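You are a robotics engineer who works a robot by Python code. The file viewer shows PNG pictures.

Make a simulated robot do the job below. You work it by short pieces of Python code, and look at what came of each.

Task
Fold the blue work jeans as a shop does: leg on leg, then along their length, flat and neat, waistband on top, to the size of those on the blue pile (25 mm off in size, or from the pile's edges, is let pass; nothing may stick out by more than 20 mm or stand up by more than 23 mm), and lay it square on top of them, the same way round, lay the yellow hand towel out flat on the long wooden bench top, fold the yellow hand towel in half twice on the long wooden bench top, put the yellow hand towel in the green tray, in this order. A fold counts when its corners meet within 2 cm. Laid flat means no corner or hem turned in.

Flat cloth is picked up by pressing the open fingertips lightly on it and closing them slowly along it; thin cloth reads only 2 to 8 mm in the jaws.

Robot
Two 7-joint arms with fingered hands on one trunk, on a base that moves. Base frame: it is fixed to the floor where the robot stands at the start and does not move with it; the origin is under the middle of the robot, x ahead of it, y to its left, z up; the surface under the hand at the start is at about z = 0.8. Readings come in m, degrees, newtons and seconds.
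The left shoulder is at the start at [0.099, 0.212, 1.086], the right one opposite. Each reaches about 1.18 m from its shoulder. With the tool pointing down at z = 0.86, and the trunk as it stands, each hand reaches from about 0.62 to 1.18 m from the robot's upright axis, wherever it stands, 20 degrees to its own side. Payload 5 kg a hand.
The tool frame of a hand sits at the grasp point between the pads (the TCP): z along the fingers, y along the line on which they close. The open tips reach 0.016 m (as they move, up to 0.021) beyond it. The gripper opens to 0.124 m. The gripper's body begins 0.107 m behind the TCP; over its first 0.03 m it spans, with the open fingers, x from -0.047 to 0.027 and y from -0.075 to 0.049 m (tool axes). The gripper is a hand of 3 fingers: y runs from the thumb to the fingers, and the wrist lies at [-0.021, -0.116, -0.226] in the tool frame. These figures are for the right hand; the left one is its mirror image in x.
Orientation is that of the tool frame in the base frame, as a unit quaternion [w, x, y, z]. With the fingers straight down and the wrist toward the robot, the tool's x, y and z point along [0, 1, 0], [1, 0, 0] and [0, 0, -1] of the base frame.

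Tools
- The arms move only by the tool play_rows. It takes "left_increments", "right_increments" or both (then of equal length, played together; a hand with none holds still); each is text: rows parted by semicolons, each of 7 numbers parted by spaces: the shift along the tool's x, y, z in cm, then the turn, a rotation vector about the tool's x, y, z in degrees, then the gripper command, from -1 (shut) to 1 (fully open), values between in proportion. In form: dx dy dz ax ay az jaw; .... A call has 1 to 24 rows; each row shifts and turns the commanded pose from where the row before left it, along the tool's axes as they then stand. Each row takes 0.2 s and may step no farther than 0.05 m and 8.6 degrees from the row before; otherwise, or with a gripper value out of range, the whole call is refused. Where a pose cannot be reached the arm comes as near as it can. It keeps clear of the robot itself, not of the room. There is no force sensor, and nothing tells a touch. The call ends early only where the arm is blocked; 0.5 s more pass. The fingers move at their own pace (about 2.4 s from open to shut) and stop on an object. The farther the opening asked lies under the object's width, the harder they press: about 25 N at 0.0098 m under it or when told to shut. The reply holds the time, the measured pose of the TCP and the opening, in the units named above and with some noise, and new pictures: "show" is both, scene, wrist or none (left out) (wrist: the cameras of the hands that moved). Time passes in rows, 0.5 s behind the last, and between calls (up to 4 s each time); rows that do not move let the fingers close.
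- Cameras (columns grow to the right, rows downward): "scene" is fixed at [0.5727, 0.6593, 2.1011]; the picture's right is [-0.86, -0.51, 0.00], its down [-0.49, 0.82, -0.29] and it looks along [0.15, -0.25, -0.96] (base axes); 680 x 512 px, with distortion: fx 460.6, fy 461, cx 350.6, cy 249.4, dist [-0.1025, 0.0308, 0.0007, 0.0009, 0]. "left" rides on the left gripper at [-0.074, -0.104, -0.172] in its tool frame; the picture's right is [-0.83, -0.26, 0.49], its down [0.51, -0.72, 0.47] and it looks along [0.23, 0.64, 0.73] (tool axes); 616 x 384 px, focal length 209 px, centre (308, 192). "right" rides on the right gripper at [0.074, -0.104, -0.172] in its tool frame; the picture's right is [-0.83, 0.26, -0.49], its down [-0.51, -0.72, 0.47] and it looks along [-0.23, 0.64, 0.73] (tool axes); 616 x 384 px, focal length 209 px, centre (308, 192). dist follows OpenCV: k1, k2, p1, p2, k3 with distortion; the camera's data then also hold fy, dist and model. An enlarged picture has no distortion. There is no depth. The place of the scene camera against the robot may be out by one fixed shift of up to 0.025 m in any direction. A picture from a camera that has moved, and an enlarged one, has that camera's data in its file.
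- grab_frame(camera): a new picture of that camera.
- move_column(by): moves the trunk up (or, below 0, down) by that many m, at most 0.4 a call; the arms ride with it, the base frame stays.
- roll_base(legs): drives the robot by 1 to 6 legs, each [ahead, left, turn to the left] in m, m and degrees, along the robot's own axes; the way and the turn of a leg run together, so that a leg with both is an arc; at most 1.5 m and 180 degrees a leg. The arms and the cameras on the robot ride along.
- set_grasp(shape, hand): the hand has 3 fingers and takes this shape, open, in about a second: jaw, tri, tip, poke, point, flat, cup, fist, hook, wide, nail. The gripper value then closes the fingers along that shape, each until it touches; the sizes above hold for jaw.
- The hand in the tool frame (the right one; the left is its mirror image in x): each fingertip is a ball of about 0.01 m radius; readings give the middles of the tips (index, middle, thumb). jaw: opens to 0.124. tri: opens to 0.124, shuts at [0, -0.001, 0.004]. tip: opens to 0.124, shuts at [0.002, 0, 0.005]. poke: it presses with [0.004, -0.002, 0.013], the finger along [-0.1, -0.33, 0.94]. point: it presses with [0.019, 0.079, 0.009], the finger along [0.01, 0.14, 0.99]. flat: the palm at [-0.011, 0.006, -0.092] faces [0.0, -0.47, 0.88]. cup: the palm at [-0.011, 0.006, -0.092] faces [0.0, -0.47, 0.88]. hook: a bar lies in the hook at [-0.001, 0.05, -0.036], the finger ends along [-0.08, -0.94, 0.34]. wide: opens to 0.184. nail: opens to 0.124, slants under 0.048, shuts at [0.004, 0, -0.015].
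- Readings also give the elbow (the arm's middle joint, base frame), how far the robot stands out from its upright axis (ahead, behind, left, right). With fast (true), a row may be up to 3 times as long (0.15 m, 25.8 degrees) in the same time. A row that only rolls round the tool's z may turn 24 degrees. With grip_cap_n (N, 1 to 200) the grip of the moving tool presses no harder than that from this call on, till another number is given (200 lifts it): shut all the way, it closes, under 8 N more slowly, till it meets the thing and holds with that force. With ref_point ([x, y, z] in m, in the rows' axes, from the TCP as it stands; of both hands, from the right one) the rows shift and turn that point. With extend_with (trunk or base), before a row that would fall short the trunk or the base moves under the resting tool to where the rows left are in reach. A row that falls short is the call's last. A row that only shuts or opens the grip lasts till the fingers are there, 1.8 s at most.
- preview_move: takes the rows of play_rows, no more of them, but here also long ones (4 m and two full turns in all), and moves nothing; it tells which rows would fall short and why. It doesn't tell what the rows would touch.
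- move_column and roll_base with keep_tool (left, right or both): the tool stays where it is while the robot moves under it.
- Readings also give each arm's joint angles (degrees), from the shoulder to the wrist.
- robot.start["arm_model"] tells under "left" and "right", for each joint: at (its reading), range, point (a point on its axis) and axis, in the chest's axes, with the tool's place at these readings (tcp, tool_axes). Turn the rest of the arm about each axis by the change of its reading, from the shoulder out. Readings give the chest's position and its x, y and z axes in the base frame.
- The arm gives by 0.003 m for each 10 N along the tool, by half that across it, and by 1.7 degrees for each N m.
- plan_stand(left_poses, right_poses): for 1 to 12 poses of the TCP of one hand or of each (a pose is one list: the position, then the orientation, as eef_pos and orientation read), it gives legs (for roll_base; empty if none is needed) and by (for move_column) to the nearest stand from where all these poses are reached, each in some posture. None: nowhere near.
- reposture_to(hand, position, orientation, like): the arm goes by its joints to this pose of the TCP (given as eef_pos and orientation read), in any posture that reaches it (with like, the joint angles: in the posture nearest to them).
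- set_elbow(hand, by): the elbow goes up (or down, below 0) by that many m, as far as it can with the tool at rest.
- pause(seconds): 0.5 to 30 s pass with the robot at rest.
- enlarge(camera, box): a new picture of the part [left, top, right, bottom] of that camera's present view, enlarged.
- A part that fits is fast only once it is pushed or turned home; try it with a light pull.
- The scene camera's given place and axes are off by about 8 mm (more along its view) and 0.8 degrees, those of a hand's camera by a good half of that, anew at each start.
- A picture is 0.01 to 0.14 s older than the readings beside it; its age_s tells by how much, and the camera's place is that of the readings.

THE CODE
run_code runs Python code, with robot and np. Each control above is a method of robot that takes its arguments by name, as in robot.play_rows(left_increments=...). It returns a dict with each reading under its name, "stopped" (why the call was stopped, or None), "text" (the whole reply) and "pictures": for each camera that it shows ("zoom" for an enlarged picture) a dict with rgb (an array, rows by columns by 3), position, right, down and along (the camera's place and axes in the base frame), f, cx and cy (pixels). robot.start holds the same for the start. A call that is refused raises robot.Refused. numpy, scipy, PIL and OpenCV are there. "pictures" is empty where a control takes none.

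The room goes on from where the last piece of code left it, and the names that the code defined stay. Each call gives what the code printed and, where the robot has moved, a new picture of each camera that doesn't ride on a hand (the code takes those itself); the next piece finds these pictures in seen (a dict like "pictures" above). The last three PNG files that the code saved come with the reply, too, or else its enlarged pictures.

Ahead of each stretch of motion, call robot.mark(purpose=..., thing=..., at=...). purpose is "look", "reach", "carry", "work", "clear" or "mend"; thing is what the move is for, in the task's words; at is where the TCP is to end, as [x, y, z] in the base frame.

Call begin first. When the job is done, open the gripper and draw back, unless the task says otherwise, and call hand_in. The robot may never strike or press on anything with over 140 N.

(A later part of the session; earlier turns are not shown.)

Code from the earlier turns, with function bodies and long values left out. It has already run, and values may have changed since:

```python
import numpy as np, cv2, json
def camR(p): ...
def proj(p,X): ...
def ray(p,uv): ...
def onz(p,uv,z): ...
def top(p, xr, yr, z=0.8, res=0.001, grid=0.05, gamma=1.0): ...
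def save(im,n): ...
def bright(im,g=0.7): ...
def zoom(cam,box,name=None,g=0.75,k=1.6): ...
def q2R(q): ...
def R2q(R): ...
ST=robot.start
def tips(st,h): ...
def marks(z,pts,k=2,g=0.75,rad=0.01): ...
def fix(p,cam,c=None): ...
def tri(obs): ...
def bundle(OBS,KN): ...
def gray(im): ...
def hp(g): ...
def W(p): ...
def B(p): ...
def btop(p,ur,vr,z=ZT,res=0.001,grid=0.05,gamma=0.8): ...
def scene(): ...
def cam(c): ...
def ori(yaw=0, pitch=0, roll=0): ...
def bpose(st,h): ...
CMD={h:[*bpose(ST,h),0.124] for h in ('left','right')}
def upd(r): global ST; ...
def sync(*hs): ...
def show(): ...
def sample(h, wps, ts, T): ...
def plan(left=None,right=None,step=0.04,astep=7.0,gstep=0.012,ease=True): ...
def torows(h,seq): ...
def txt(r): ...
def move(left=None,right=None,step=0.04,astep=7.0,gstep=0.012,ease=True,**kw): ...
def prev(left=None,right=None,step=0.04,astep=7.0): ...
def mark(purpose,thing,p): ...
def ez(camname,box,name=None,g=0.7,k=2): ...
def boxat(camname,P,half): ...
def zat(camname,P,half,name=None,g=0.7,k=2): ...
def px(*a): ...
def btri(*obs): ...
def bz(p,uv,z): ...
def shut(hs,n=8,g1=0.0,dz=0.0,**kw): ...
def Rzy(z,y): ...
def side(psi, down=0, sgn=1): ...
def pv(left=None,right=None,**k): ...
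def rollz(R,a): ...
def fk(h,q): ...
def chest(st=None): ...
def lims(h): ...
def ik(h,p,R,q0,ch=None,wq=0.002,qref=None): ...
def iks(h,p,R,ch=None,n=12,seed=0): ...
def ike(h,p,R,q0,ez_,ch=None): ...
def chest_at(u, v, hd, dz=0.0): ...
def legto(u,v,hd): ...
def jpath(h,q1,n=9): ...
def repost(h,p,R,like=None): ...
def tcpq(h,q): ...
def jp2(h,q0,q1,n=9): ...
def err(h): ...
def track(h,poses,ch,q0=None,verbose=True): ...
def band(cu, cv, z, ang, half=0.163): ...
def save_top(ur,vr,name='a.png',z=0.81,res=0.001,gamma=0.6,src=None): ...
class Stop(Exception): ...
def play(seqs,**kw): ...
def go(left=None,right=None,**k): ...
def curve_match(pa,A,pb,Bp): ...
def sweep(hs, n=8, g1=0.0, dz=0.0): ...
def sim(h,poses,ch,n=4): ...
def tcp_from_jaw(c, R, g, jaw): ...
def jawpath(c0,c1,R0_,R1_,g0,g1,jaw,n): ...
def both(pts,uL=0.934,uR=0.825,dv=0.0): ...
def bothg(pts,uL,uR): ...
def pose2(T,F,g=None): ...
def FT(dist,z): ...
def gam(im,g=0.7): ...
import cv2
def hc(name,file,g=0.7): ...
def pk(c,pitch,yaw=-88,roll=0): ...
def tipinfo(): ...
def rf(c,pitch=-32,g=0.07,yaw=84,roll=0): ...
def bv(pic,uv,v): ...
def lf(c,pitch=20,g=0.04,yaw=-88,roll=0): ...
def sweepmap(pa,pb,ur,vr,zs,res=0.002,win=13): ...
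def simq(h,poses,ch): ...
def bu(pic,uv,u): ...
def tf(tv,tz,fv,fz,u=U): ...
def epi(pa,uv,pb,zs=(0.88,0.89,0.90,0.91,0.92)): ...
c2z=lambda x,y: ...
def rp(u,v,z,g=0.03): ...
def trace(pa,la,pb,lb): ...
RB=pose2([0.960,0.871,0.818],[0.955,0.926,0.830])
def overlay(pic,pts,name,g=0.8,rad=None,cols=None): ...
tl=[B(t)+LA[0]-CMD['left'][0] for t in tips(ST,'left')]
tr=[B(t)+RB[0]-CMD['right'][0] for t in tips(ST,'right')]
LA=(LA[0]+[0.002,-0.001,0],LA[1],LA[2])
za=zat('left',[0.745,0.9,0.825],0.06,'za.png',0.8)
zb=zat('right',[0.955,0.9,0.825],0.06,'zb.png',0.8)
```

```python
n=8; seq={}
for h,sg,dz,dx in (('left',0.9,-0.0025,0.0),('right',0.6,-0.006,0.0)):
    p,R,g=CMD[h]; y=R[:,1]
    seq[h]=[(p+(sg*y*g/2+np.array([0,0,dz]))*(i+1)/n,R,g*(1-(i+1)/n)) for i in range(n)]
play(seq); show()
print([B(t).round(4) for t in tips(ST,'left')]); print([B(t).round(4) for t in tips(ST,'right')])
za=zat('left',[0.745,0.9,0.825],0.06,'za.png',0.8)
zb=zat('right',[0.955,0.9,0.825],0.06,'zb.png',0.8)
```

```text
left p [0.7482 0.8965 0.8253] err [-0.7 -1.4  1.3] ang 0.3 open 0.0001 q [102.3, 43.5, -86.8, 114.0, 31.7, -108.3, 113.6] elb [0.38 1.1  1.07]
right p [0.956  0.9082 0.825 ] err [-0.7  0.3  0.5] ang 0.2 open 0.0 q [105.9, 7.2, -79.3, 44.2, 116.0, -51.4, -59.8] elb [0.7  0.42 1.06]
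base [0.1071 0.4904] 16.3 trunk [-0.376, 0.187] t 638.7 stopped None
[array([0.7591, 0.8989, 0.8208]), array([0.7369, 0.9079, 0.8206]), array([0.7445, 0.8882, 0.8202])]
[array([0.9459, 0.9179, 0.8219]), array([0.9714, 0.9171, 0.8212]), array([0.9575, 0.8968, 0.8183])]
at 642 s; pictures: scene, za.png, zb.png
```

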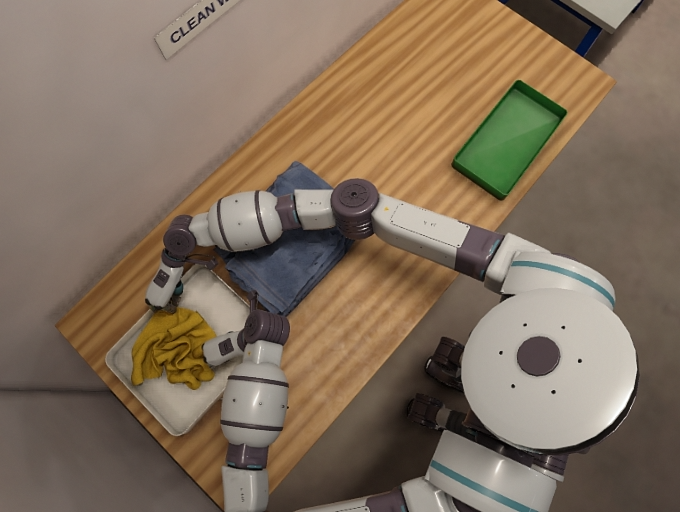

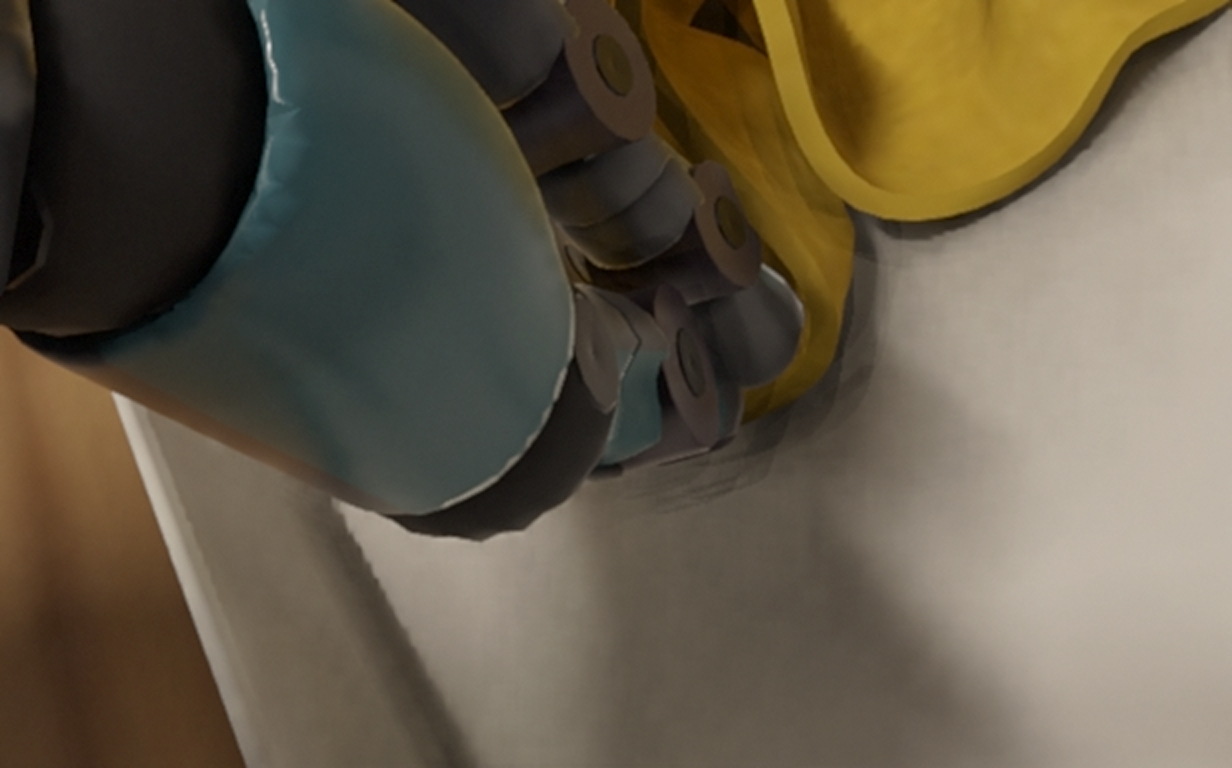

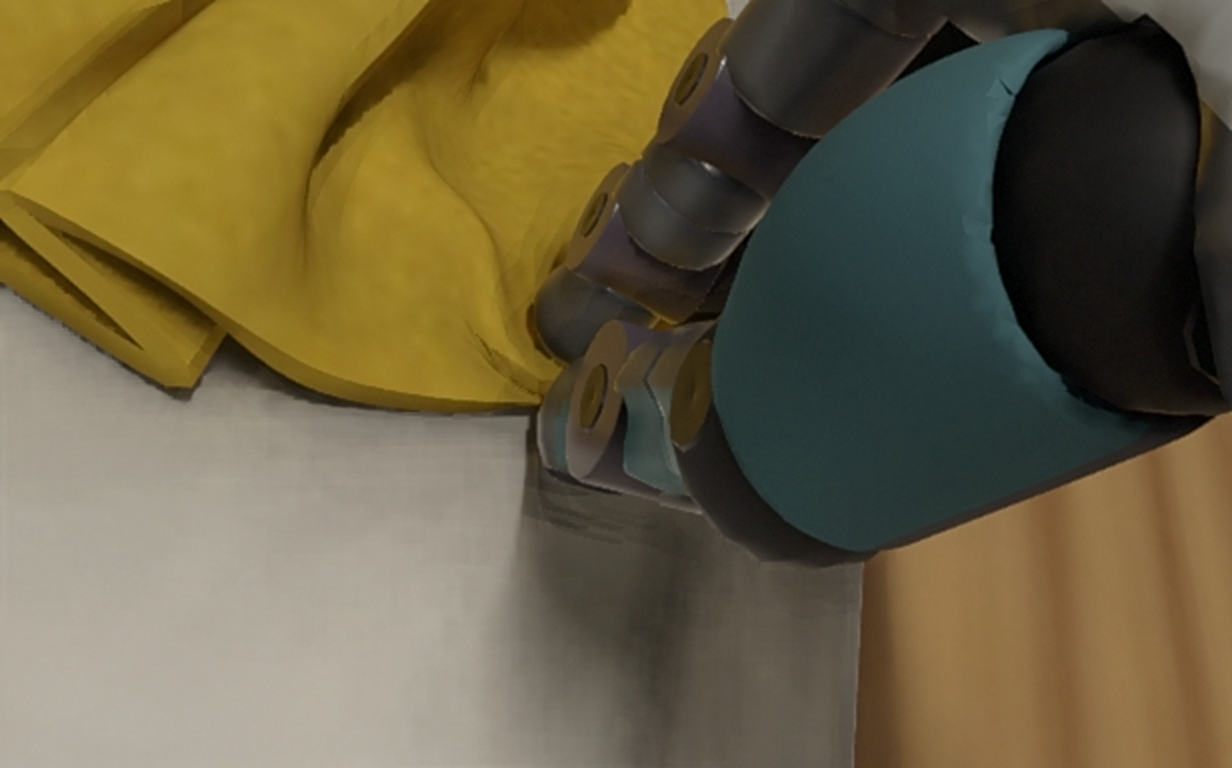

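```python
mark('carry','yellow hand towel',[0.75,0.9,1.2])
go(left=[(CMD['left'][0]+[0,0,0.04],CMD['left'][1],0)],right=[(CMD['right'][0]+[0,0,0.04],CMD['right'][1],0)],step=0.012); show()
za=zat('left',[0.75,0.9,0.845],0.06,'za.png',0.8)
zb=zat('right',[0.95,0.9,0.845],0.06,'zb.png',0.8)
zc=zat('left',[0.95,0.9,0.845],0.08,'zc.png',0.8)
```

```text
left p [0.7491 0.8959 0.8648] err [ 0.2 -2.   0.8] ang 0.3 open 0.0001 q [105.7, 44.0, -85.9, 115.6, 35.1, -110.4, 112.6] elb [0.38 1.11 1.09]
right p [0.9558 0.908  0.8648] err [-0.9  0.   0.3] ang 0.2 open 0.0 q [108.9, 8.5, -80.4, 47.1, 116.5, -51.9, -56.5] elb [0.71 0.41 1.08]
base [0.1071 0.4903] 16.3 trunk [-0.376, 0.187] t 644.1 stopped None
at 649 s; pictures: scene, za.png, zb.png, zc.png
```

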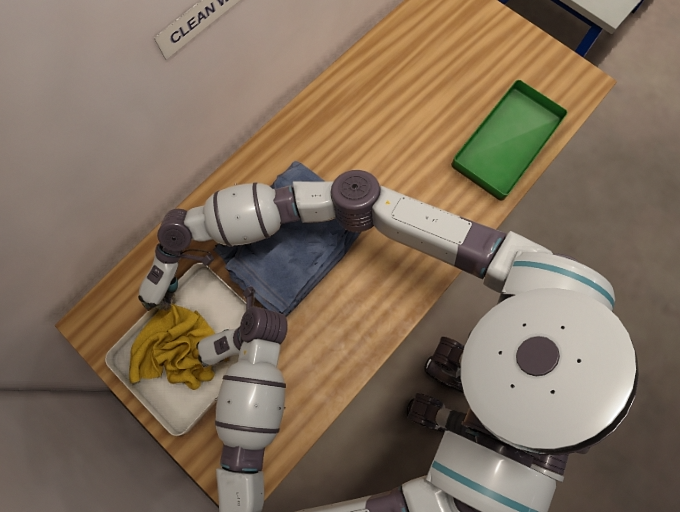

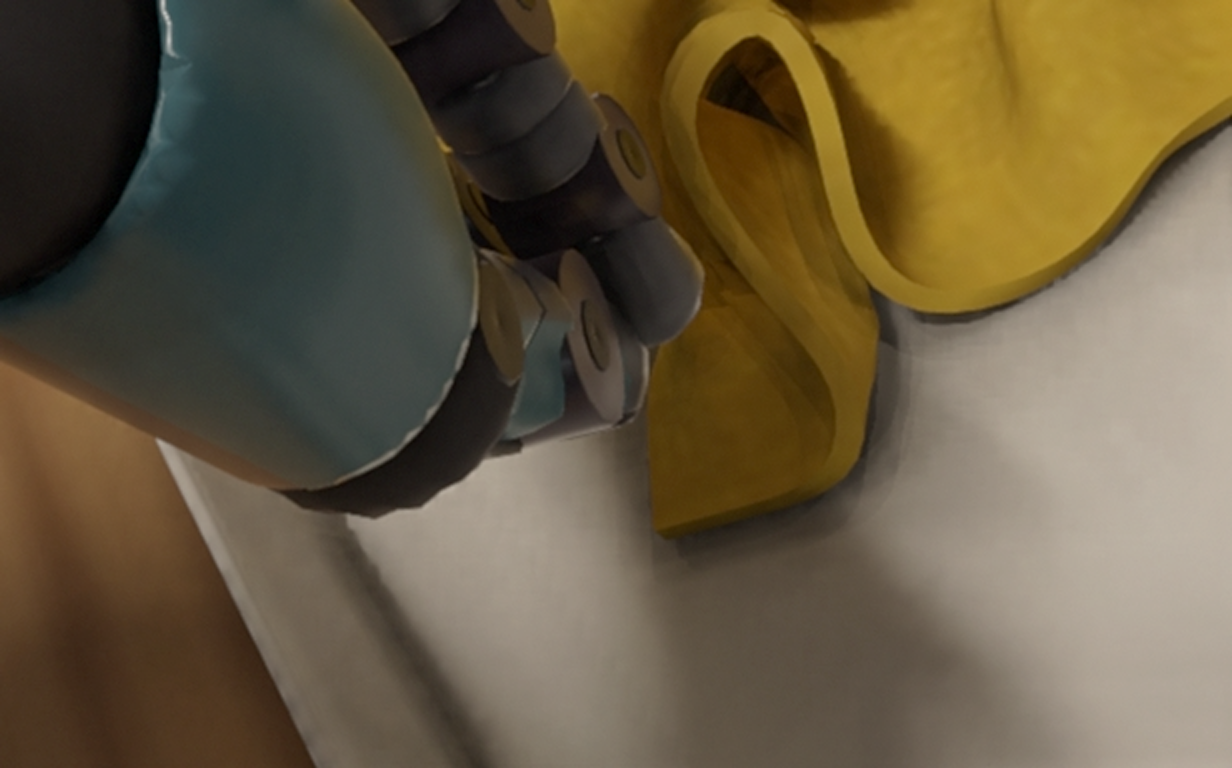

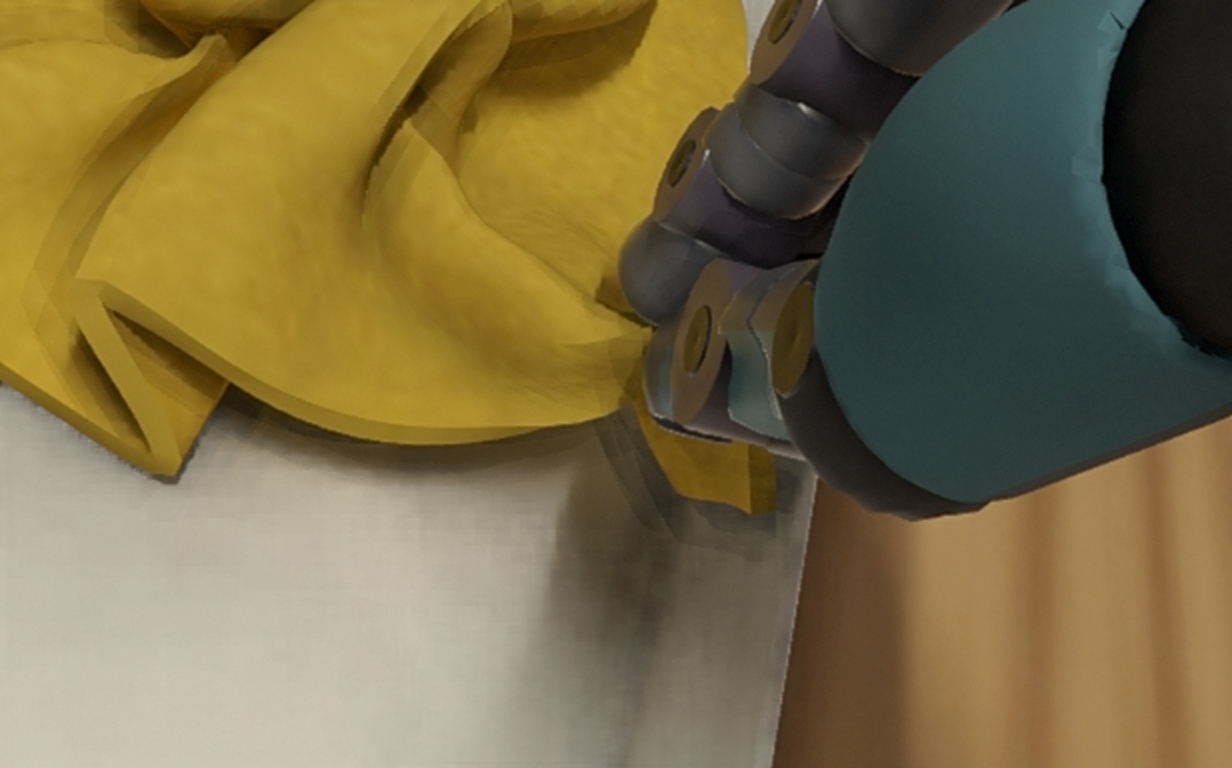

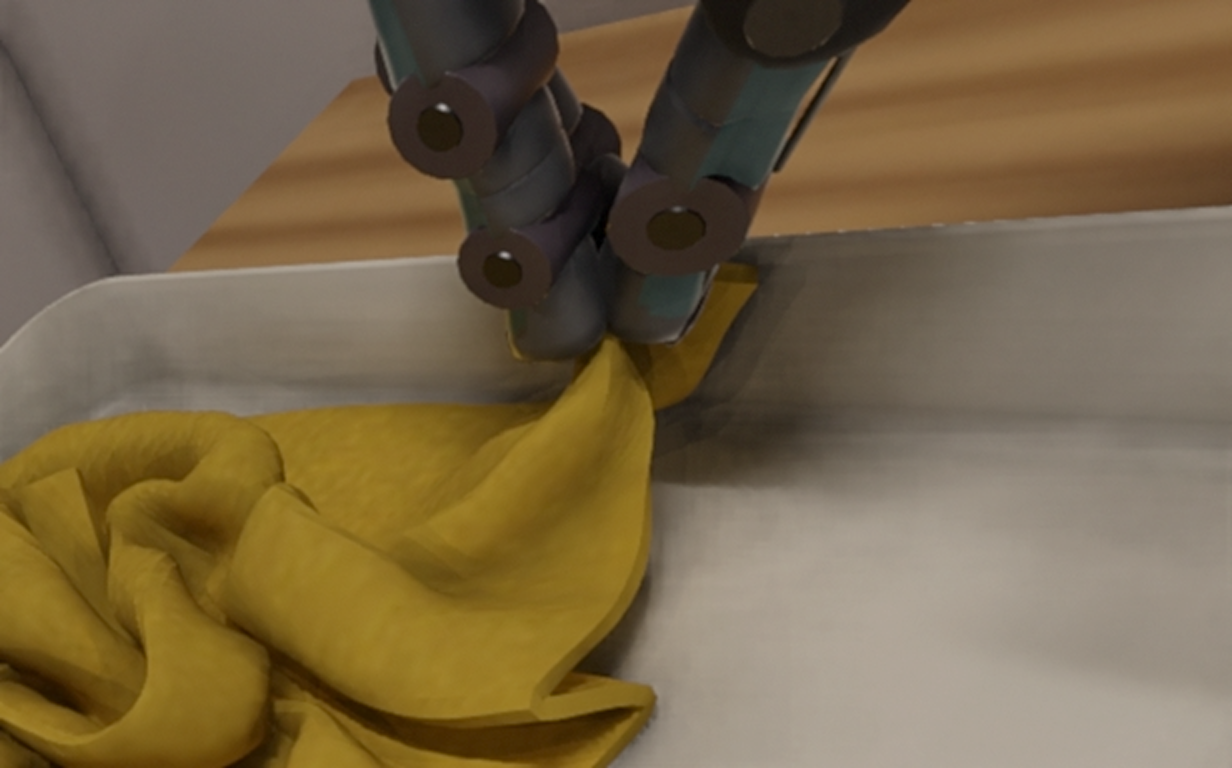

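```python
za2=zat('right',[0.76,0.9,0.82],0.06,'za2.png',0.8)
za=zat('left',[0.755,0.9,0.82],0.06,'za.png',0.8)
zs=zat('scene',[0.78,0.91,0.82],0.1,'zs.png',0.9)
```

```text
at 655 s; pictures: za2.png, za.png, zs.png
```

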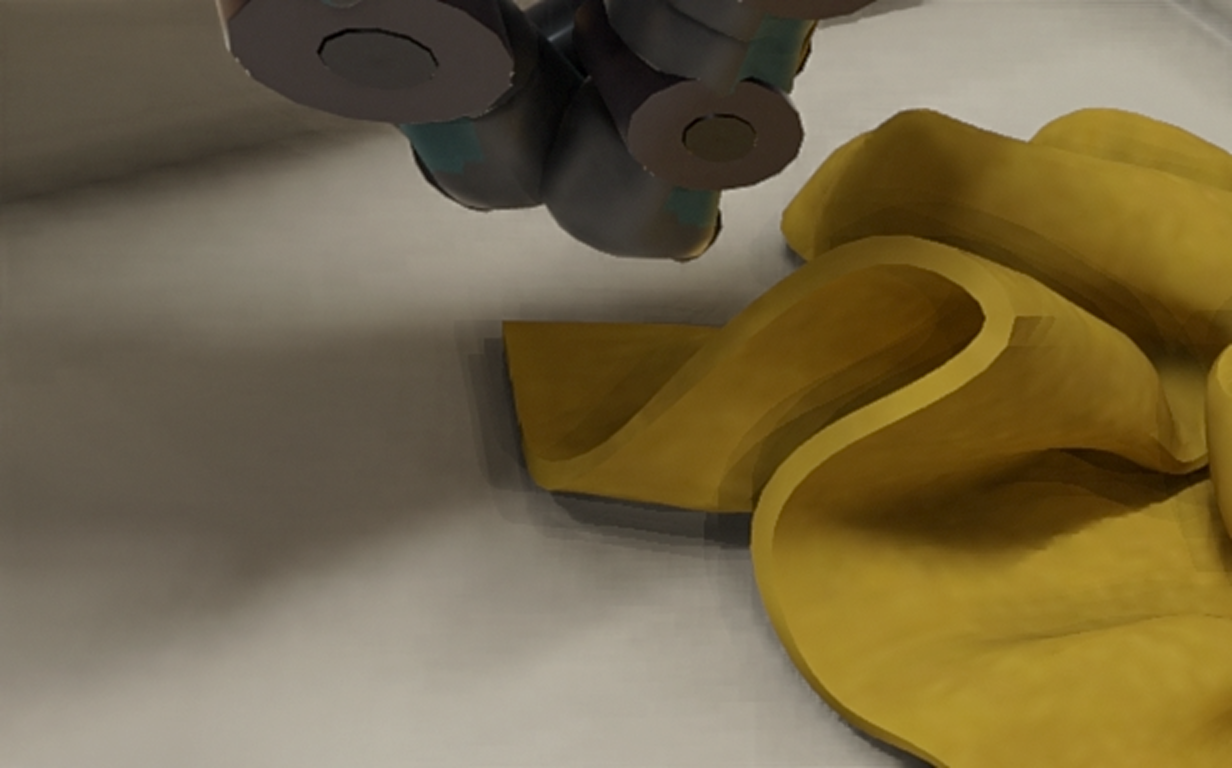

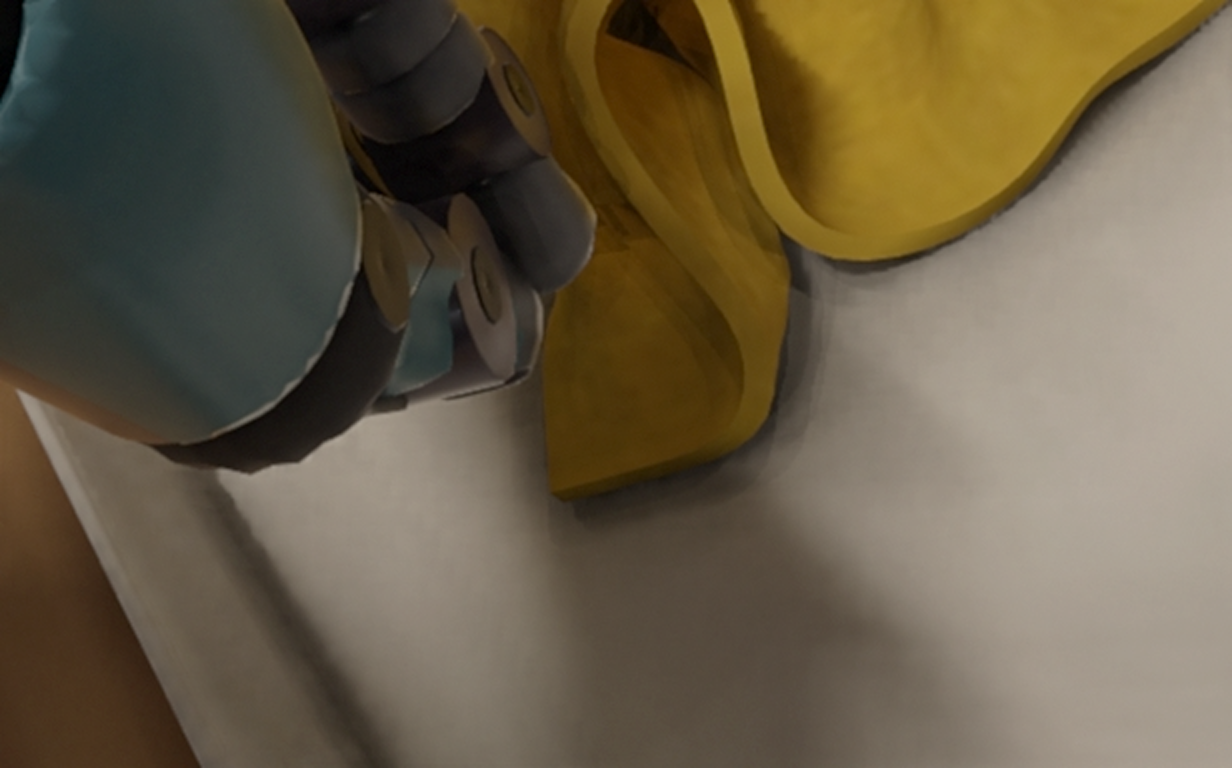

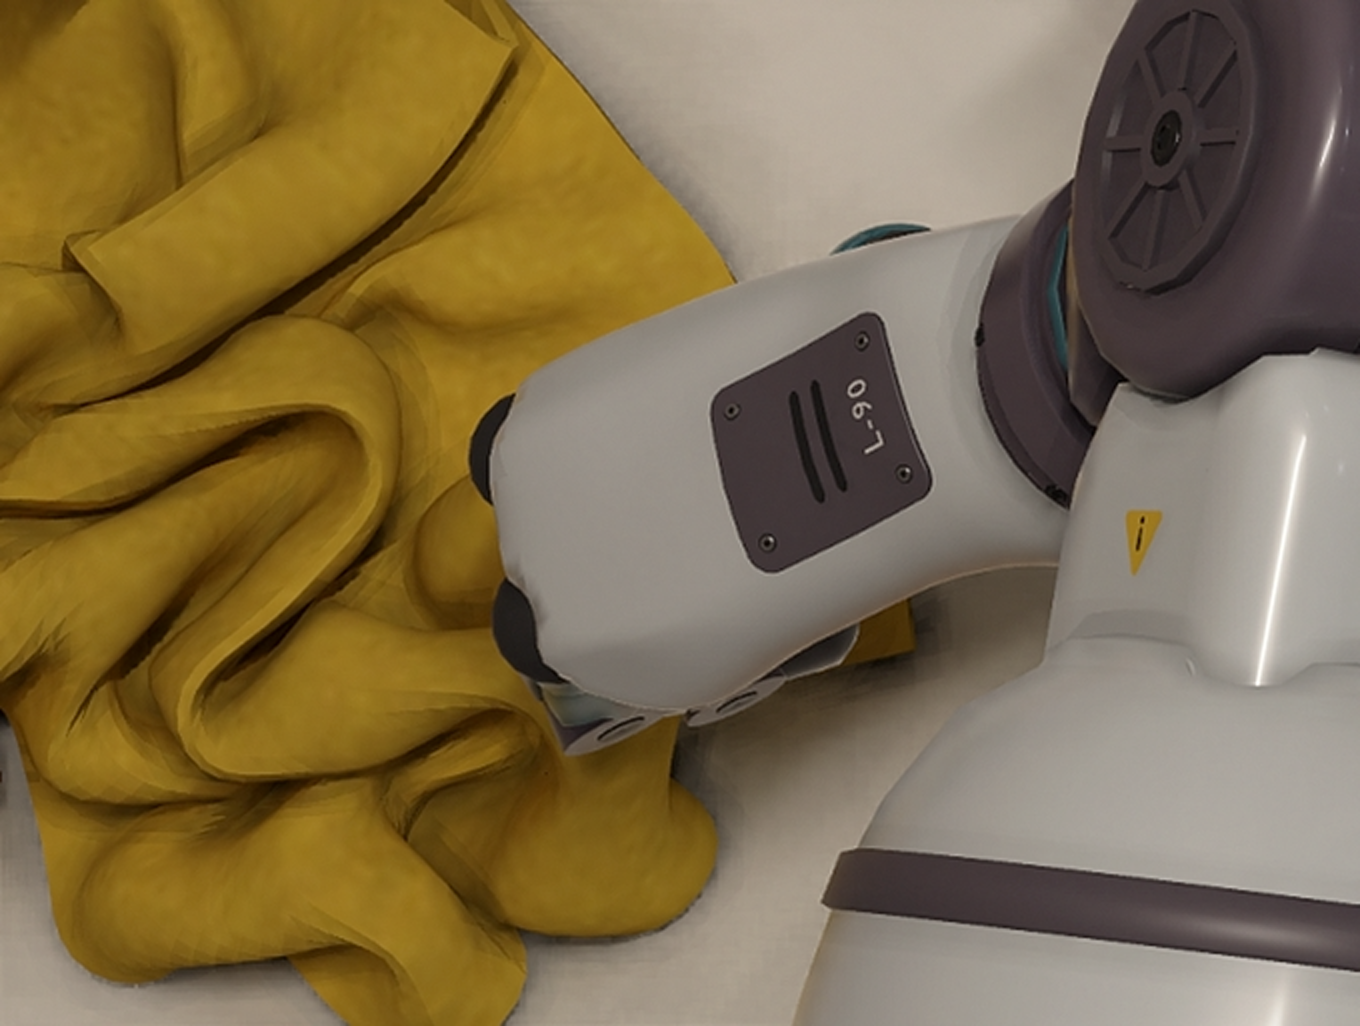

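```python
print('tip',btri((za,(551,492)),(za2,(503,322)),(zs,(915,648))))
print('long'); trace(za,[(640,472),(720,445),(757,410),(755,345),(710,275),(640,195),(592,110)],za2,[(505,325),(520,420),(535,470),(570,474),(620,440),(680,375),(750,310),(830,262),(900,248),(975,275)])
print('short'); trace(za,[(548,440),(546,380),(550,320)],za2,[(503,322),(600,322),(725,325),(850,330)])
print([B(t).round(4) for t in tips(ST,'left')])
```

```text
tip (array([0.7332, 0.9034, 0.81  ]), [array([-3., 15.]), array([-25.,   4.]), array([-27.,   1.])])
long
(640, 472) [0.7474 0.896  0.8079] 1.0 [518. 406.]
(720, 445) [0.7591 0.8873 0.8089] 2.8 [535. 470.]
(757, 410) [0.7665 0.8796 0.8198] 12.8 [535. 470.]
(755, 345) [0.7724 0.8728 0.8383] 0.0 [523. 431.]
(710, 275) [0.7741 0.8691 0.8596] 0.0 [506. 332.]
(640, 195) [0.778  0.8972 0.8486] 2.4 [730. 329.]
(592, 110) [0.7825 0.9059 0.8592] 2.0 [819. 269.]
short
(548, 440) [0.741  0.9088 0.8143] 0.0 [558. 322.]
(546, 380) [0.7476 0.9169 0.815 ] 0.0 [645. 323.]
(550, 320) [0.7554 0.922  0.8183] 0.0 [716. 325.]
[array([0.7582, 0.8962, 0.8609]), array([0.7375, 0.9093, 0.8602]), array([0.7425, 0.892 , 0.8605])]
at 655 s; pictures: none, as the robot has not moved
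```

```python
LA=pose2([0.738,0.9025,0.8175],[0.7765,0.9155,0.8175])
print(LA[0].round(4),LA[2])
mark('mend','yellow hand towel',LA[0])
go(left=[(LA[0]+[-0.014,-0.016,0.04],LA[1],LA[2])])
go(left=[(LA[0]+[-0.014,-0.015,0.016],LA[1],LA[2]),(LA[0]+[-0.002,-0.002,0.008],LA[1],LA[2]),LA],step=0.012)
show()
print([B(t).round(4) for t in tips(ST,'left')])
za2=zat('right',[0.76,0.9,0.82],0.06,'za2.png',0.8)
za=zat('left',[0.755,0.9,0.82],0.06,'za.png',0.8)
```

```text
[0.7571 0.9089 0.8215] 0.019684763732876694
left p [0.7578 0.9076 0.823 ] err [ 0.7 -1.4  1.5] ang 0.2 open 0.0199 q [105.4, 57.2, -88.6, 116.0, 39.1, -67.0, 71.9] elb [0.29 1.16 1.1 ]
right p [0.9558 0.9085 0.8647] err [-0.8  0.6  0.2] ang 0.2 open 0.0 q [108.9, 8.5, -80.4, 47.1, 116.6, -52.0, -56.4] elb [0.71 0.41 1.09]
base [0.1071 0.4904] 16.3 trunk [-0.376, 0.187] t 659.3 stopped None
[array([0.7788, 0.9057, 0.8189]), array([0.7707, 0.9288, 0.8185]), array([0.7375, 0.9019, 0.8197])]
at 659 s; pictures: scene, za2.png, za.png
```

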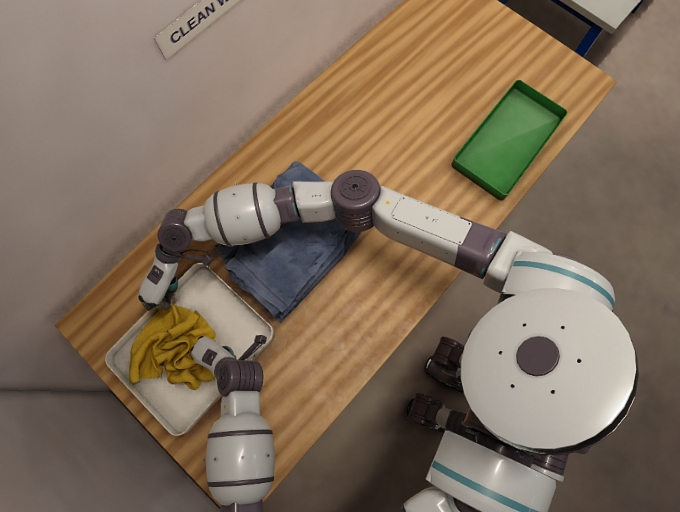

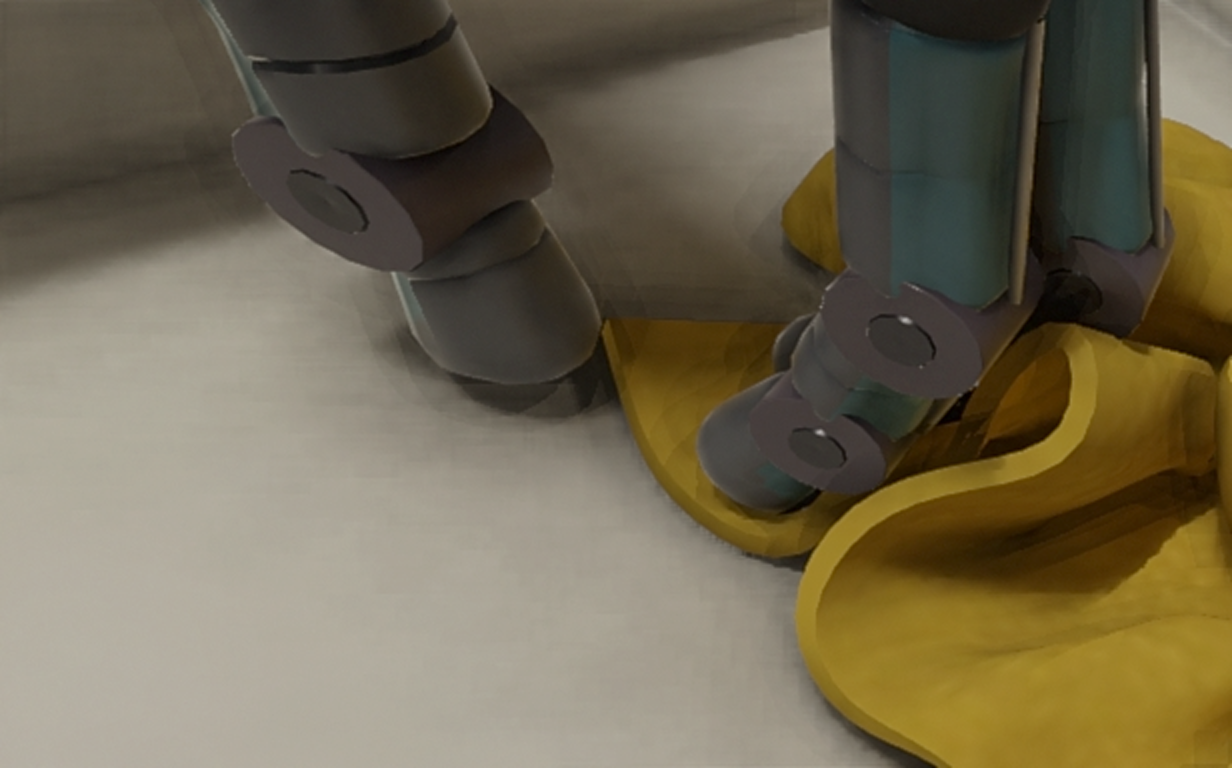

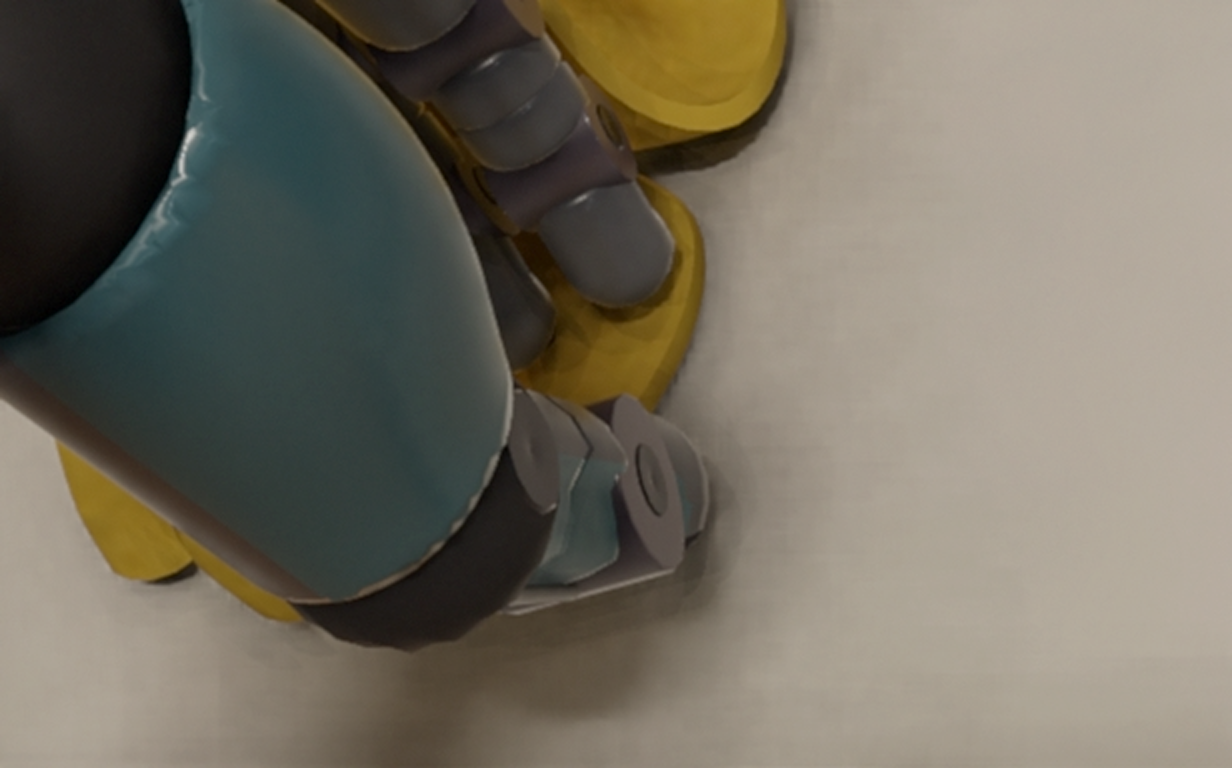

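```python
for z in (0.809,0.812,0.816): print(z,bz(za2,(604,320),z).round(4),bz(za2,(660,480),z).round(4),bz(za2,(780,323),z).round(4))
tipA=bz(za2,(604,320),0.811)
T=tipA+np.array([0.008,0.0005,0]); T[2]=0.817
hd=np.array([np.cos(np.radians(12)),np.sin(np.radians(12)),0])
def at(T,d,zf): 
    F=T+hd*d; F[2]=zf; return pose2(T,F)
Tu=T.copy(); Tu[2]=0.825
w=[at(Tu,0.030,0.826),at(T,0.030,0.8225)]
go(left=w,step=0.006)
print([B(t).round(4) for t in tips(ST,'left')],err('left'))
za2=zat('right',[0.76,0.9,0.82],0.06,'za2.png',0.8)
```

```text
0.809 [0.7397 0.9182 0.809 ] [0.77   0.8973 0.809 ] [0.7538 0.9383 0.809 ]
0.812 [0.742  0.9158 0.812 ] [0.7718 0.8952 0.812 ] [0.7558 0.9357 0.812 ]
0.816 [0.745  0.9127 0.816 ] [0.7742 0.8925 0.816 ] [0.7585 0.9321 0.816 ]
[array([0.7784, 0.9134, 0.8247]), array([0.7743, 0.9377, 0.8243]), array([0.7518, 0.9167, 0.8207])] [-0.0003 -0.0012  0.0017]
at 661 s; pictures: scene, za2.png
```

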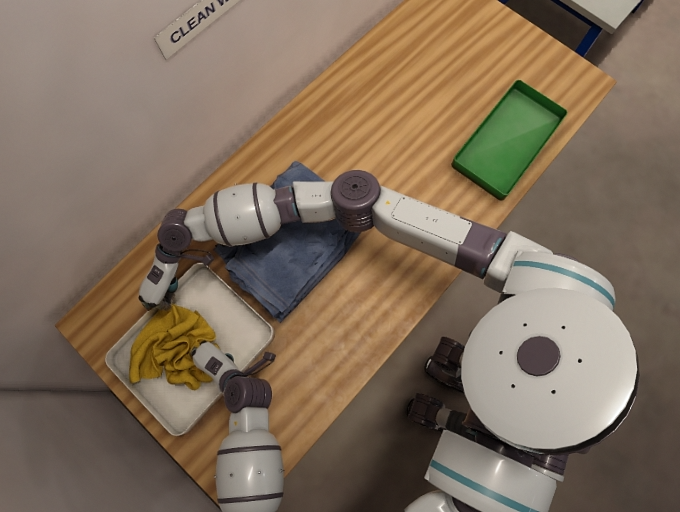

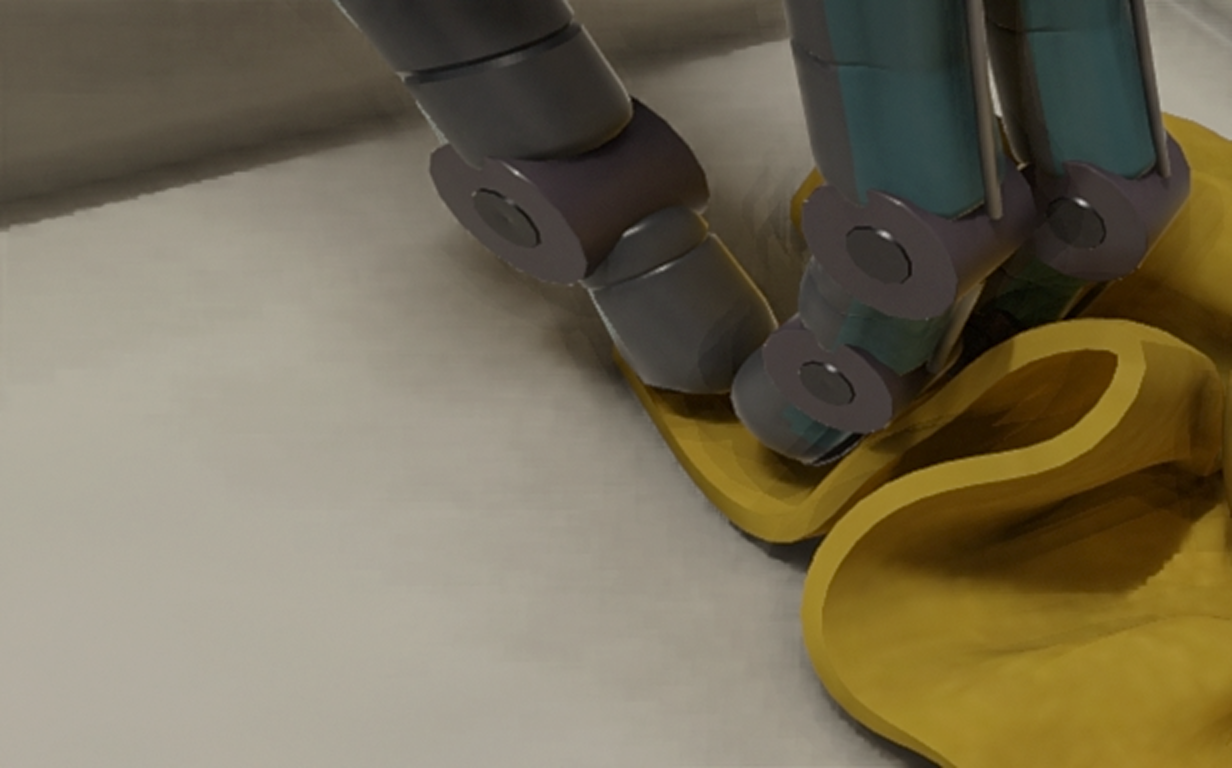

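```python
T2=T+[0,0,-0.001]
go(left=[at(T2,0.040,0.8245),at(T2,0.050,0.8245),at(T2,0.050,0.8165)],step=0.004,astep=3)
print([B(t).round(4) for t in tips(ST,'left')],err('left'),CMD['left'][2])
za2=zat('right',[0.77,0.91,0.82],0.06,'za2.png',0.8)
za=zat('left',[0.77,0.915,0.82],0.06,'za.png',0.8)
```

```text
[array([0.7924, 0.9171, 0.8189]), array([0.7893, 0.9413, 0.8176]), array([0.7573, 0.9173, 0.8195])] [ 0.0003 -0.0011  0.0007] 0.029062460986251943
at 663 s; pictures: scene, za2.png, za.png
```

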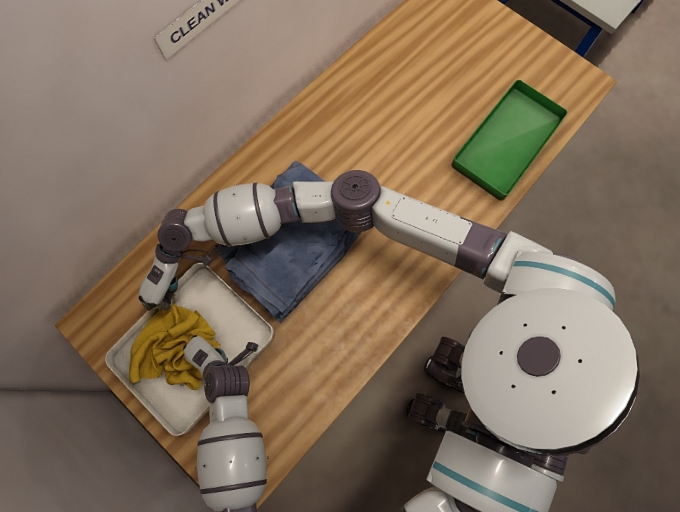

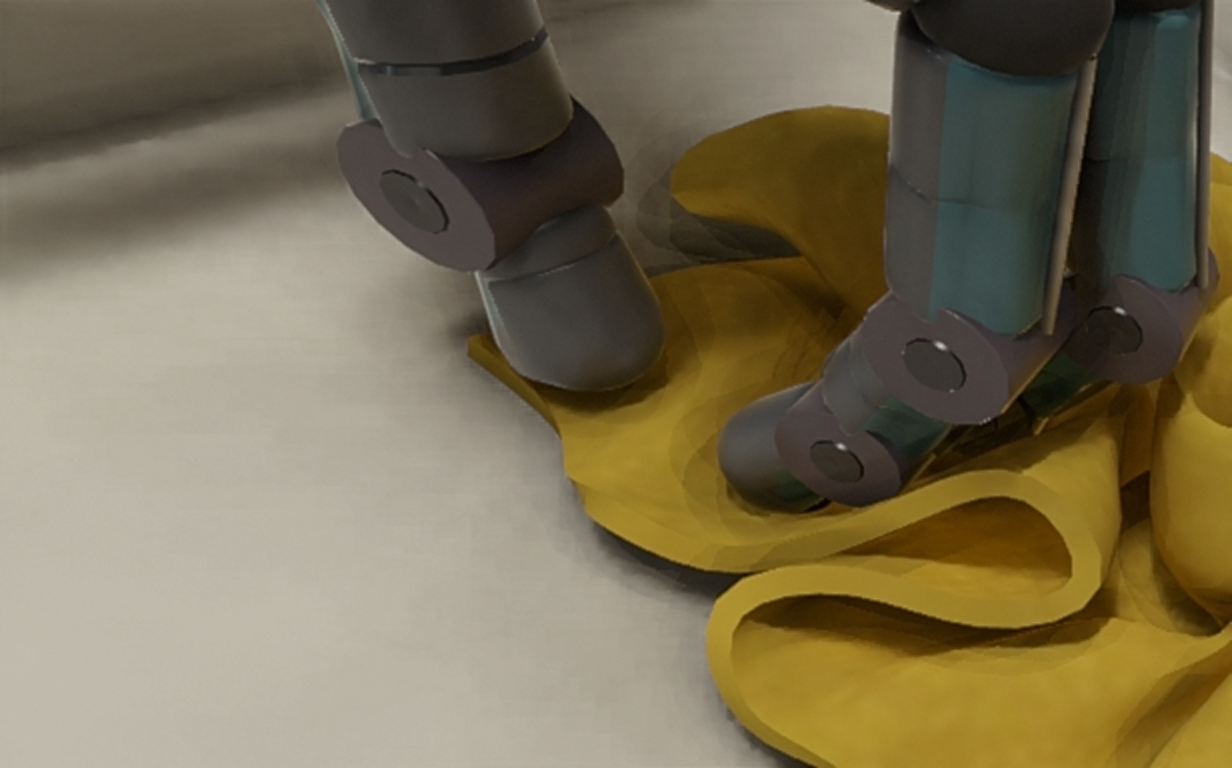

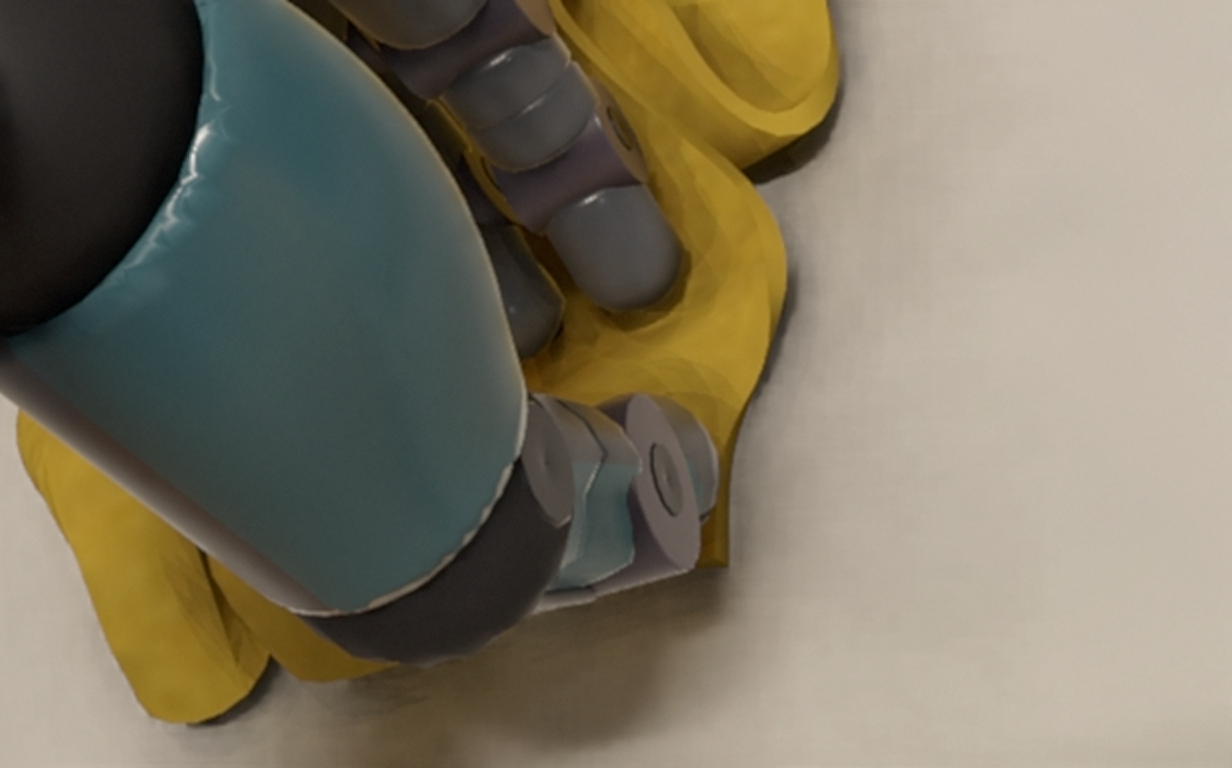

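```python
sweep({'left':-0.5},n=8,dz=-0.0005)
print([B(t).round(4) for t in tips(ST,'left')],err('left')); show()
za2=zat('right',[0.77,0.91,0.82],0.06,'za2.png',0.8)
mark('carry','yellow hand towel',[0.75,0.9,1.2])
go(left=[(CMD['left'][0]+[0,0,0.045],CMD['left'][1],0)],step=0.012); show()
za3=zat('right',[0.77,0.91,0.85],0.06,'za3.png',0.8)
za=zat('left',[0.77,0.915,0.85],0.06,'za.png',0.8)
```

```text
[array([0.7815, 0.9135, 0.8194]), array([0.7755, 0.9377, 0.8192]), array([0.7599, 0.9173, 0.8197])] [ 0.0008 -0.0012  0.0033]
left p [0.7672 0.9195 0.8227] err [ 0.8 -1.2  3.3] ang 0.1 open 0.0071 q [105.7, 58.4, -88.9, 113.4, 42.4, -59.8, 63.5] elb [0.28 1.16 1.11]
right p [0.9557 0.9086 0.8649] err [-1.   0.6  0.4] ang 0.2 open 0.0 q [108.7, 8.4, -80.4, 46.9, 116.6, -52.0, -56.6] elb [0.71 0.41 1.09]
base [0.1071 0.4904] 16.3 trunk [-0.376, 0.187] t 665.4 stopped None
left p [0.7667 0.9185 0.8664] err [ 0.3 -2.2  2. ] ang 0.1 open 0.0 q [109.6, 59.1, -87.9, 115.0, 46.7, -62.7, 61.8] elb [0.28 1.17 1.13]
right p [0.9559 0.9085 0.8646] err [-0.7  0.6  0.1] ang 0.3 open 0.0 q [108.9, 8.5, -80.4, 47.1, 116.6, -52.0, -56.4] elb [0.71 0.41 1.09]
base [0.1071 0.4904] 16.3 trunk [-0.376, 0.187] t 667.1 stopped None
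at 667 s; pictures: scene, za2.png, za3.png, za.png
```

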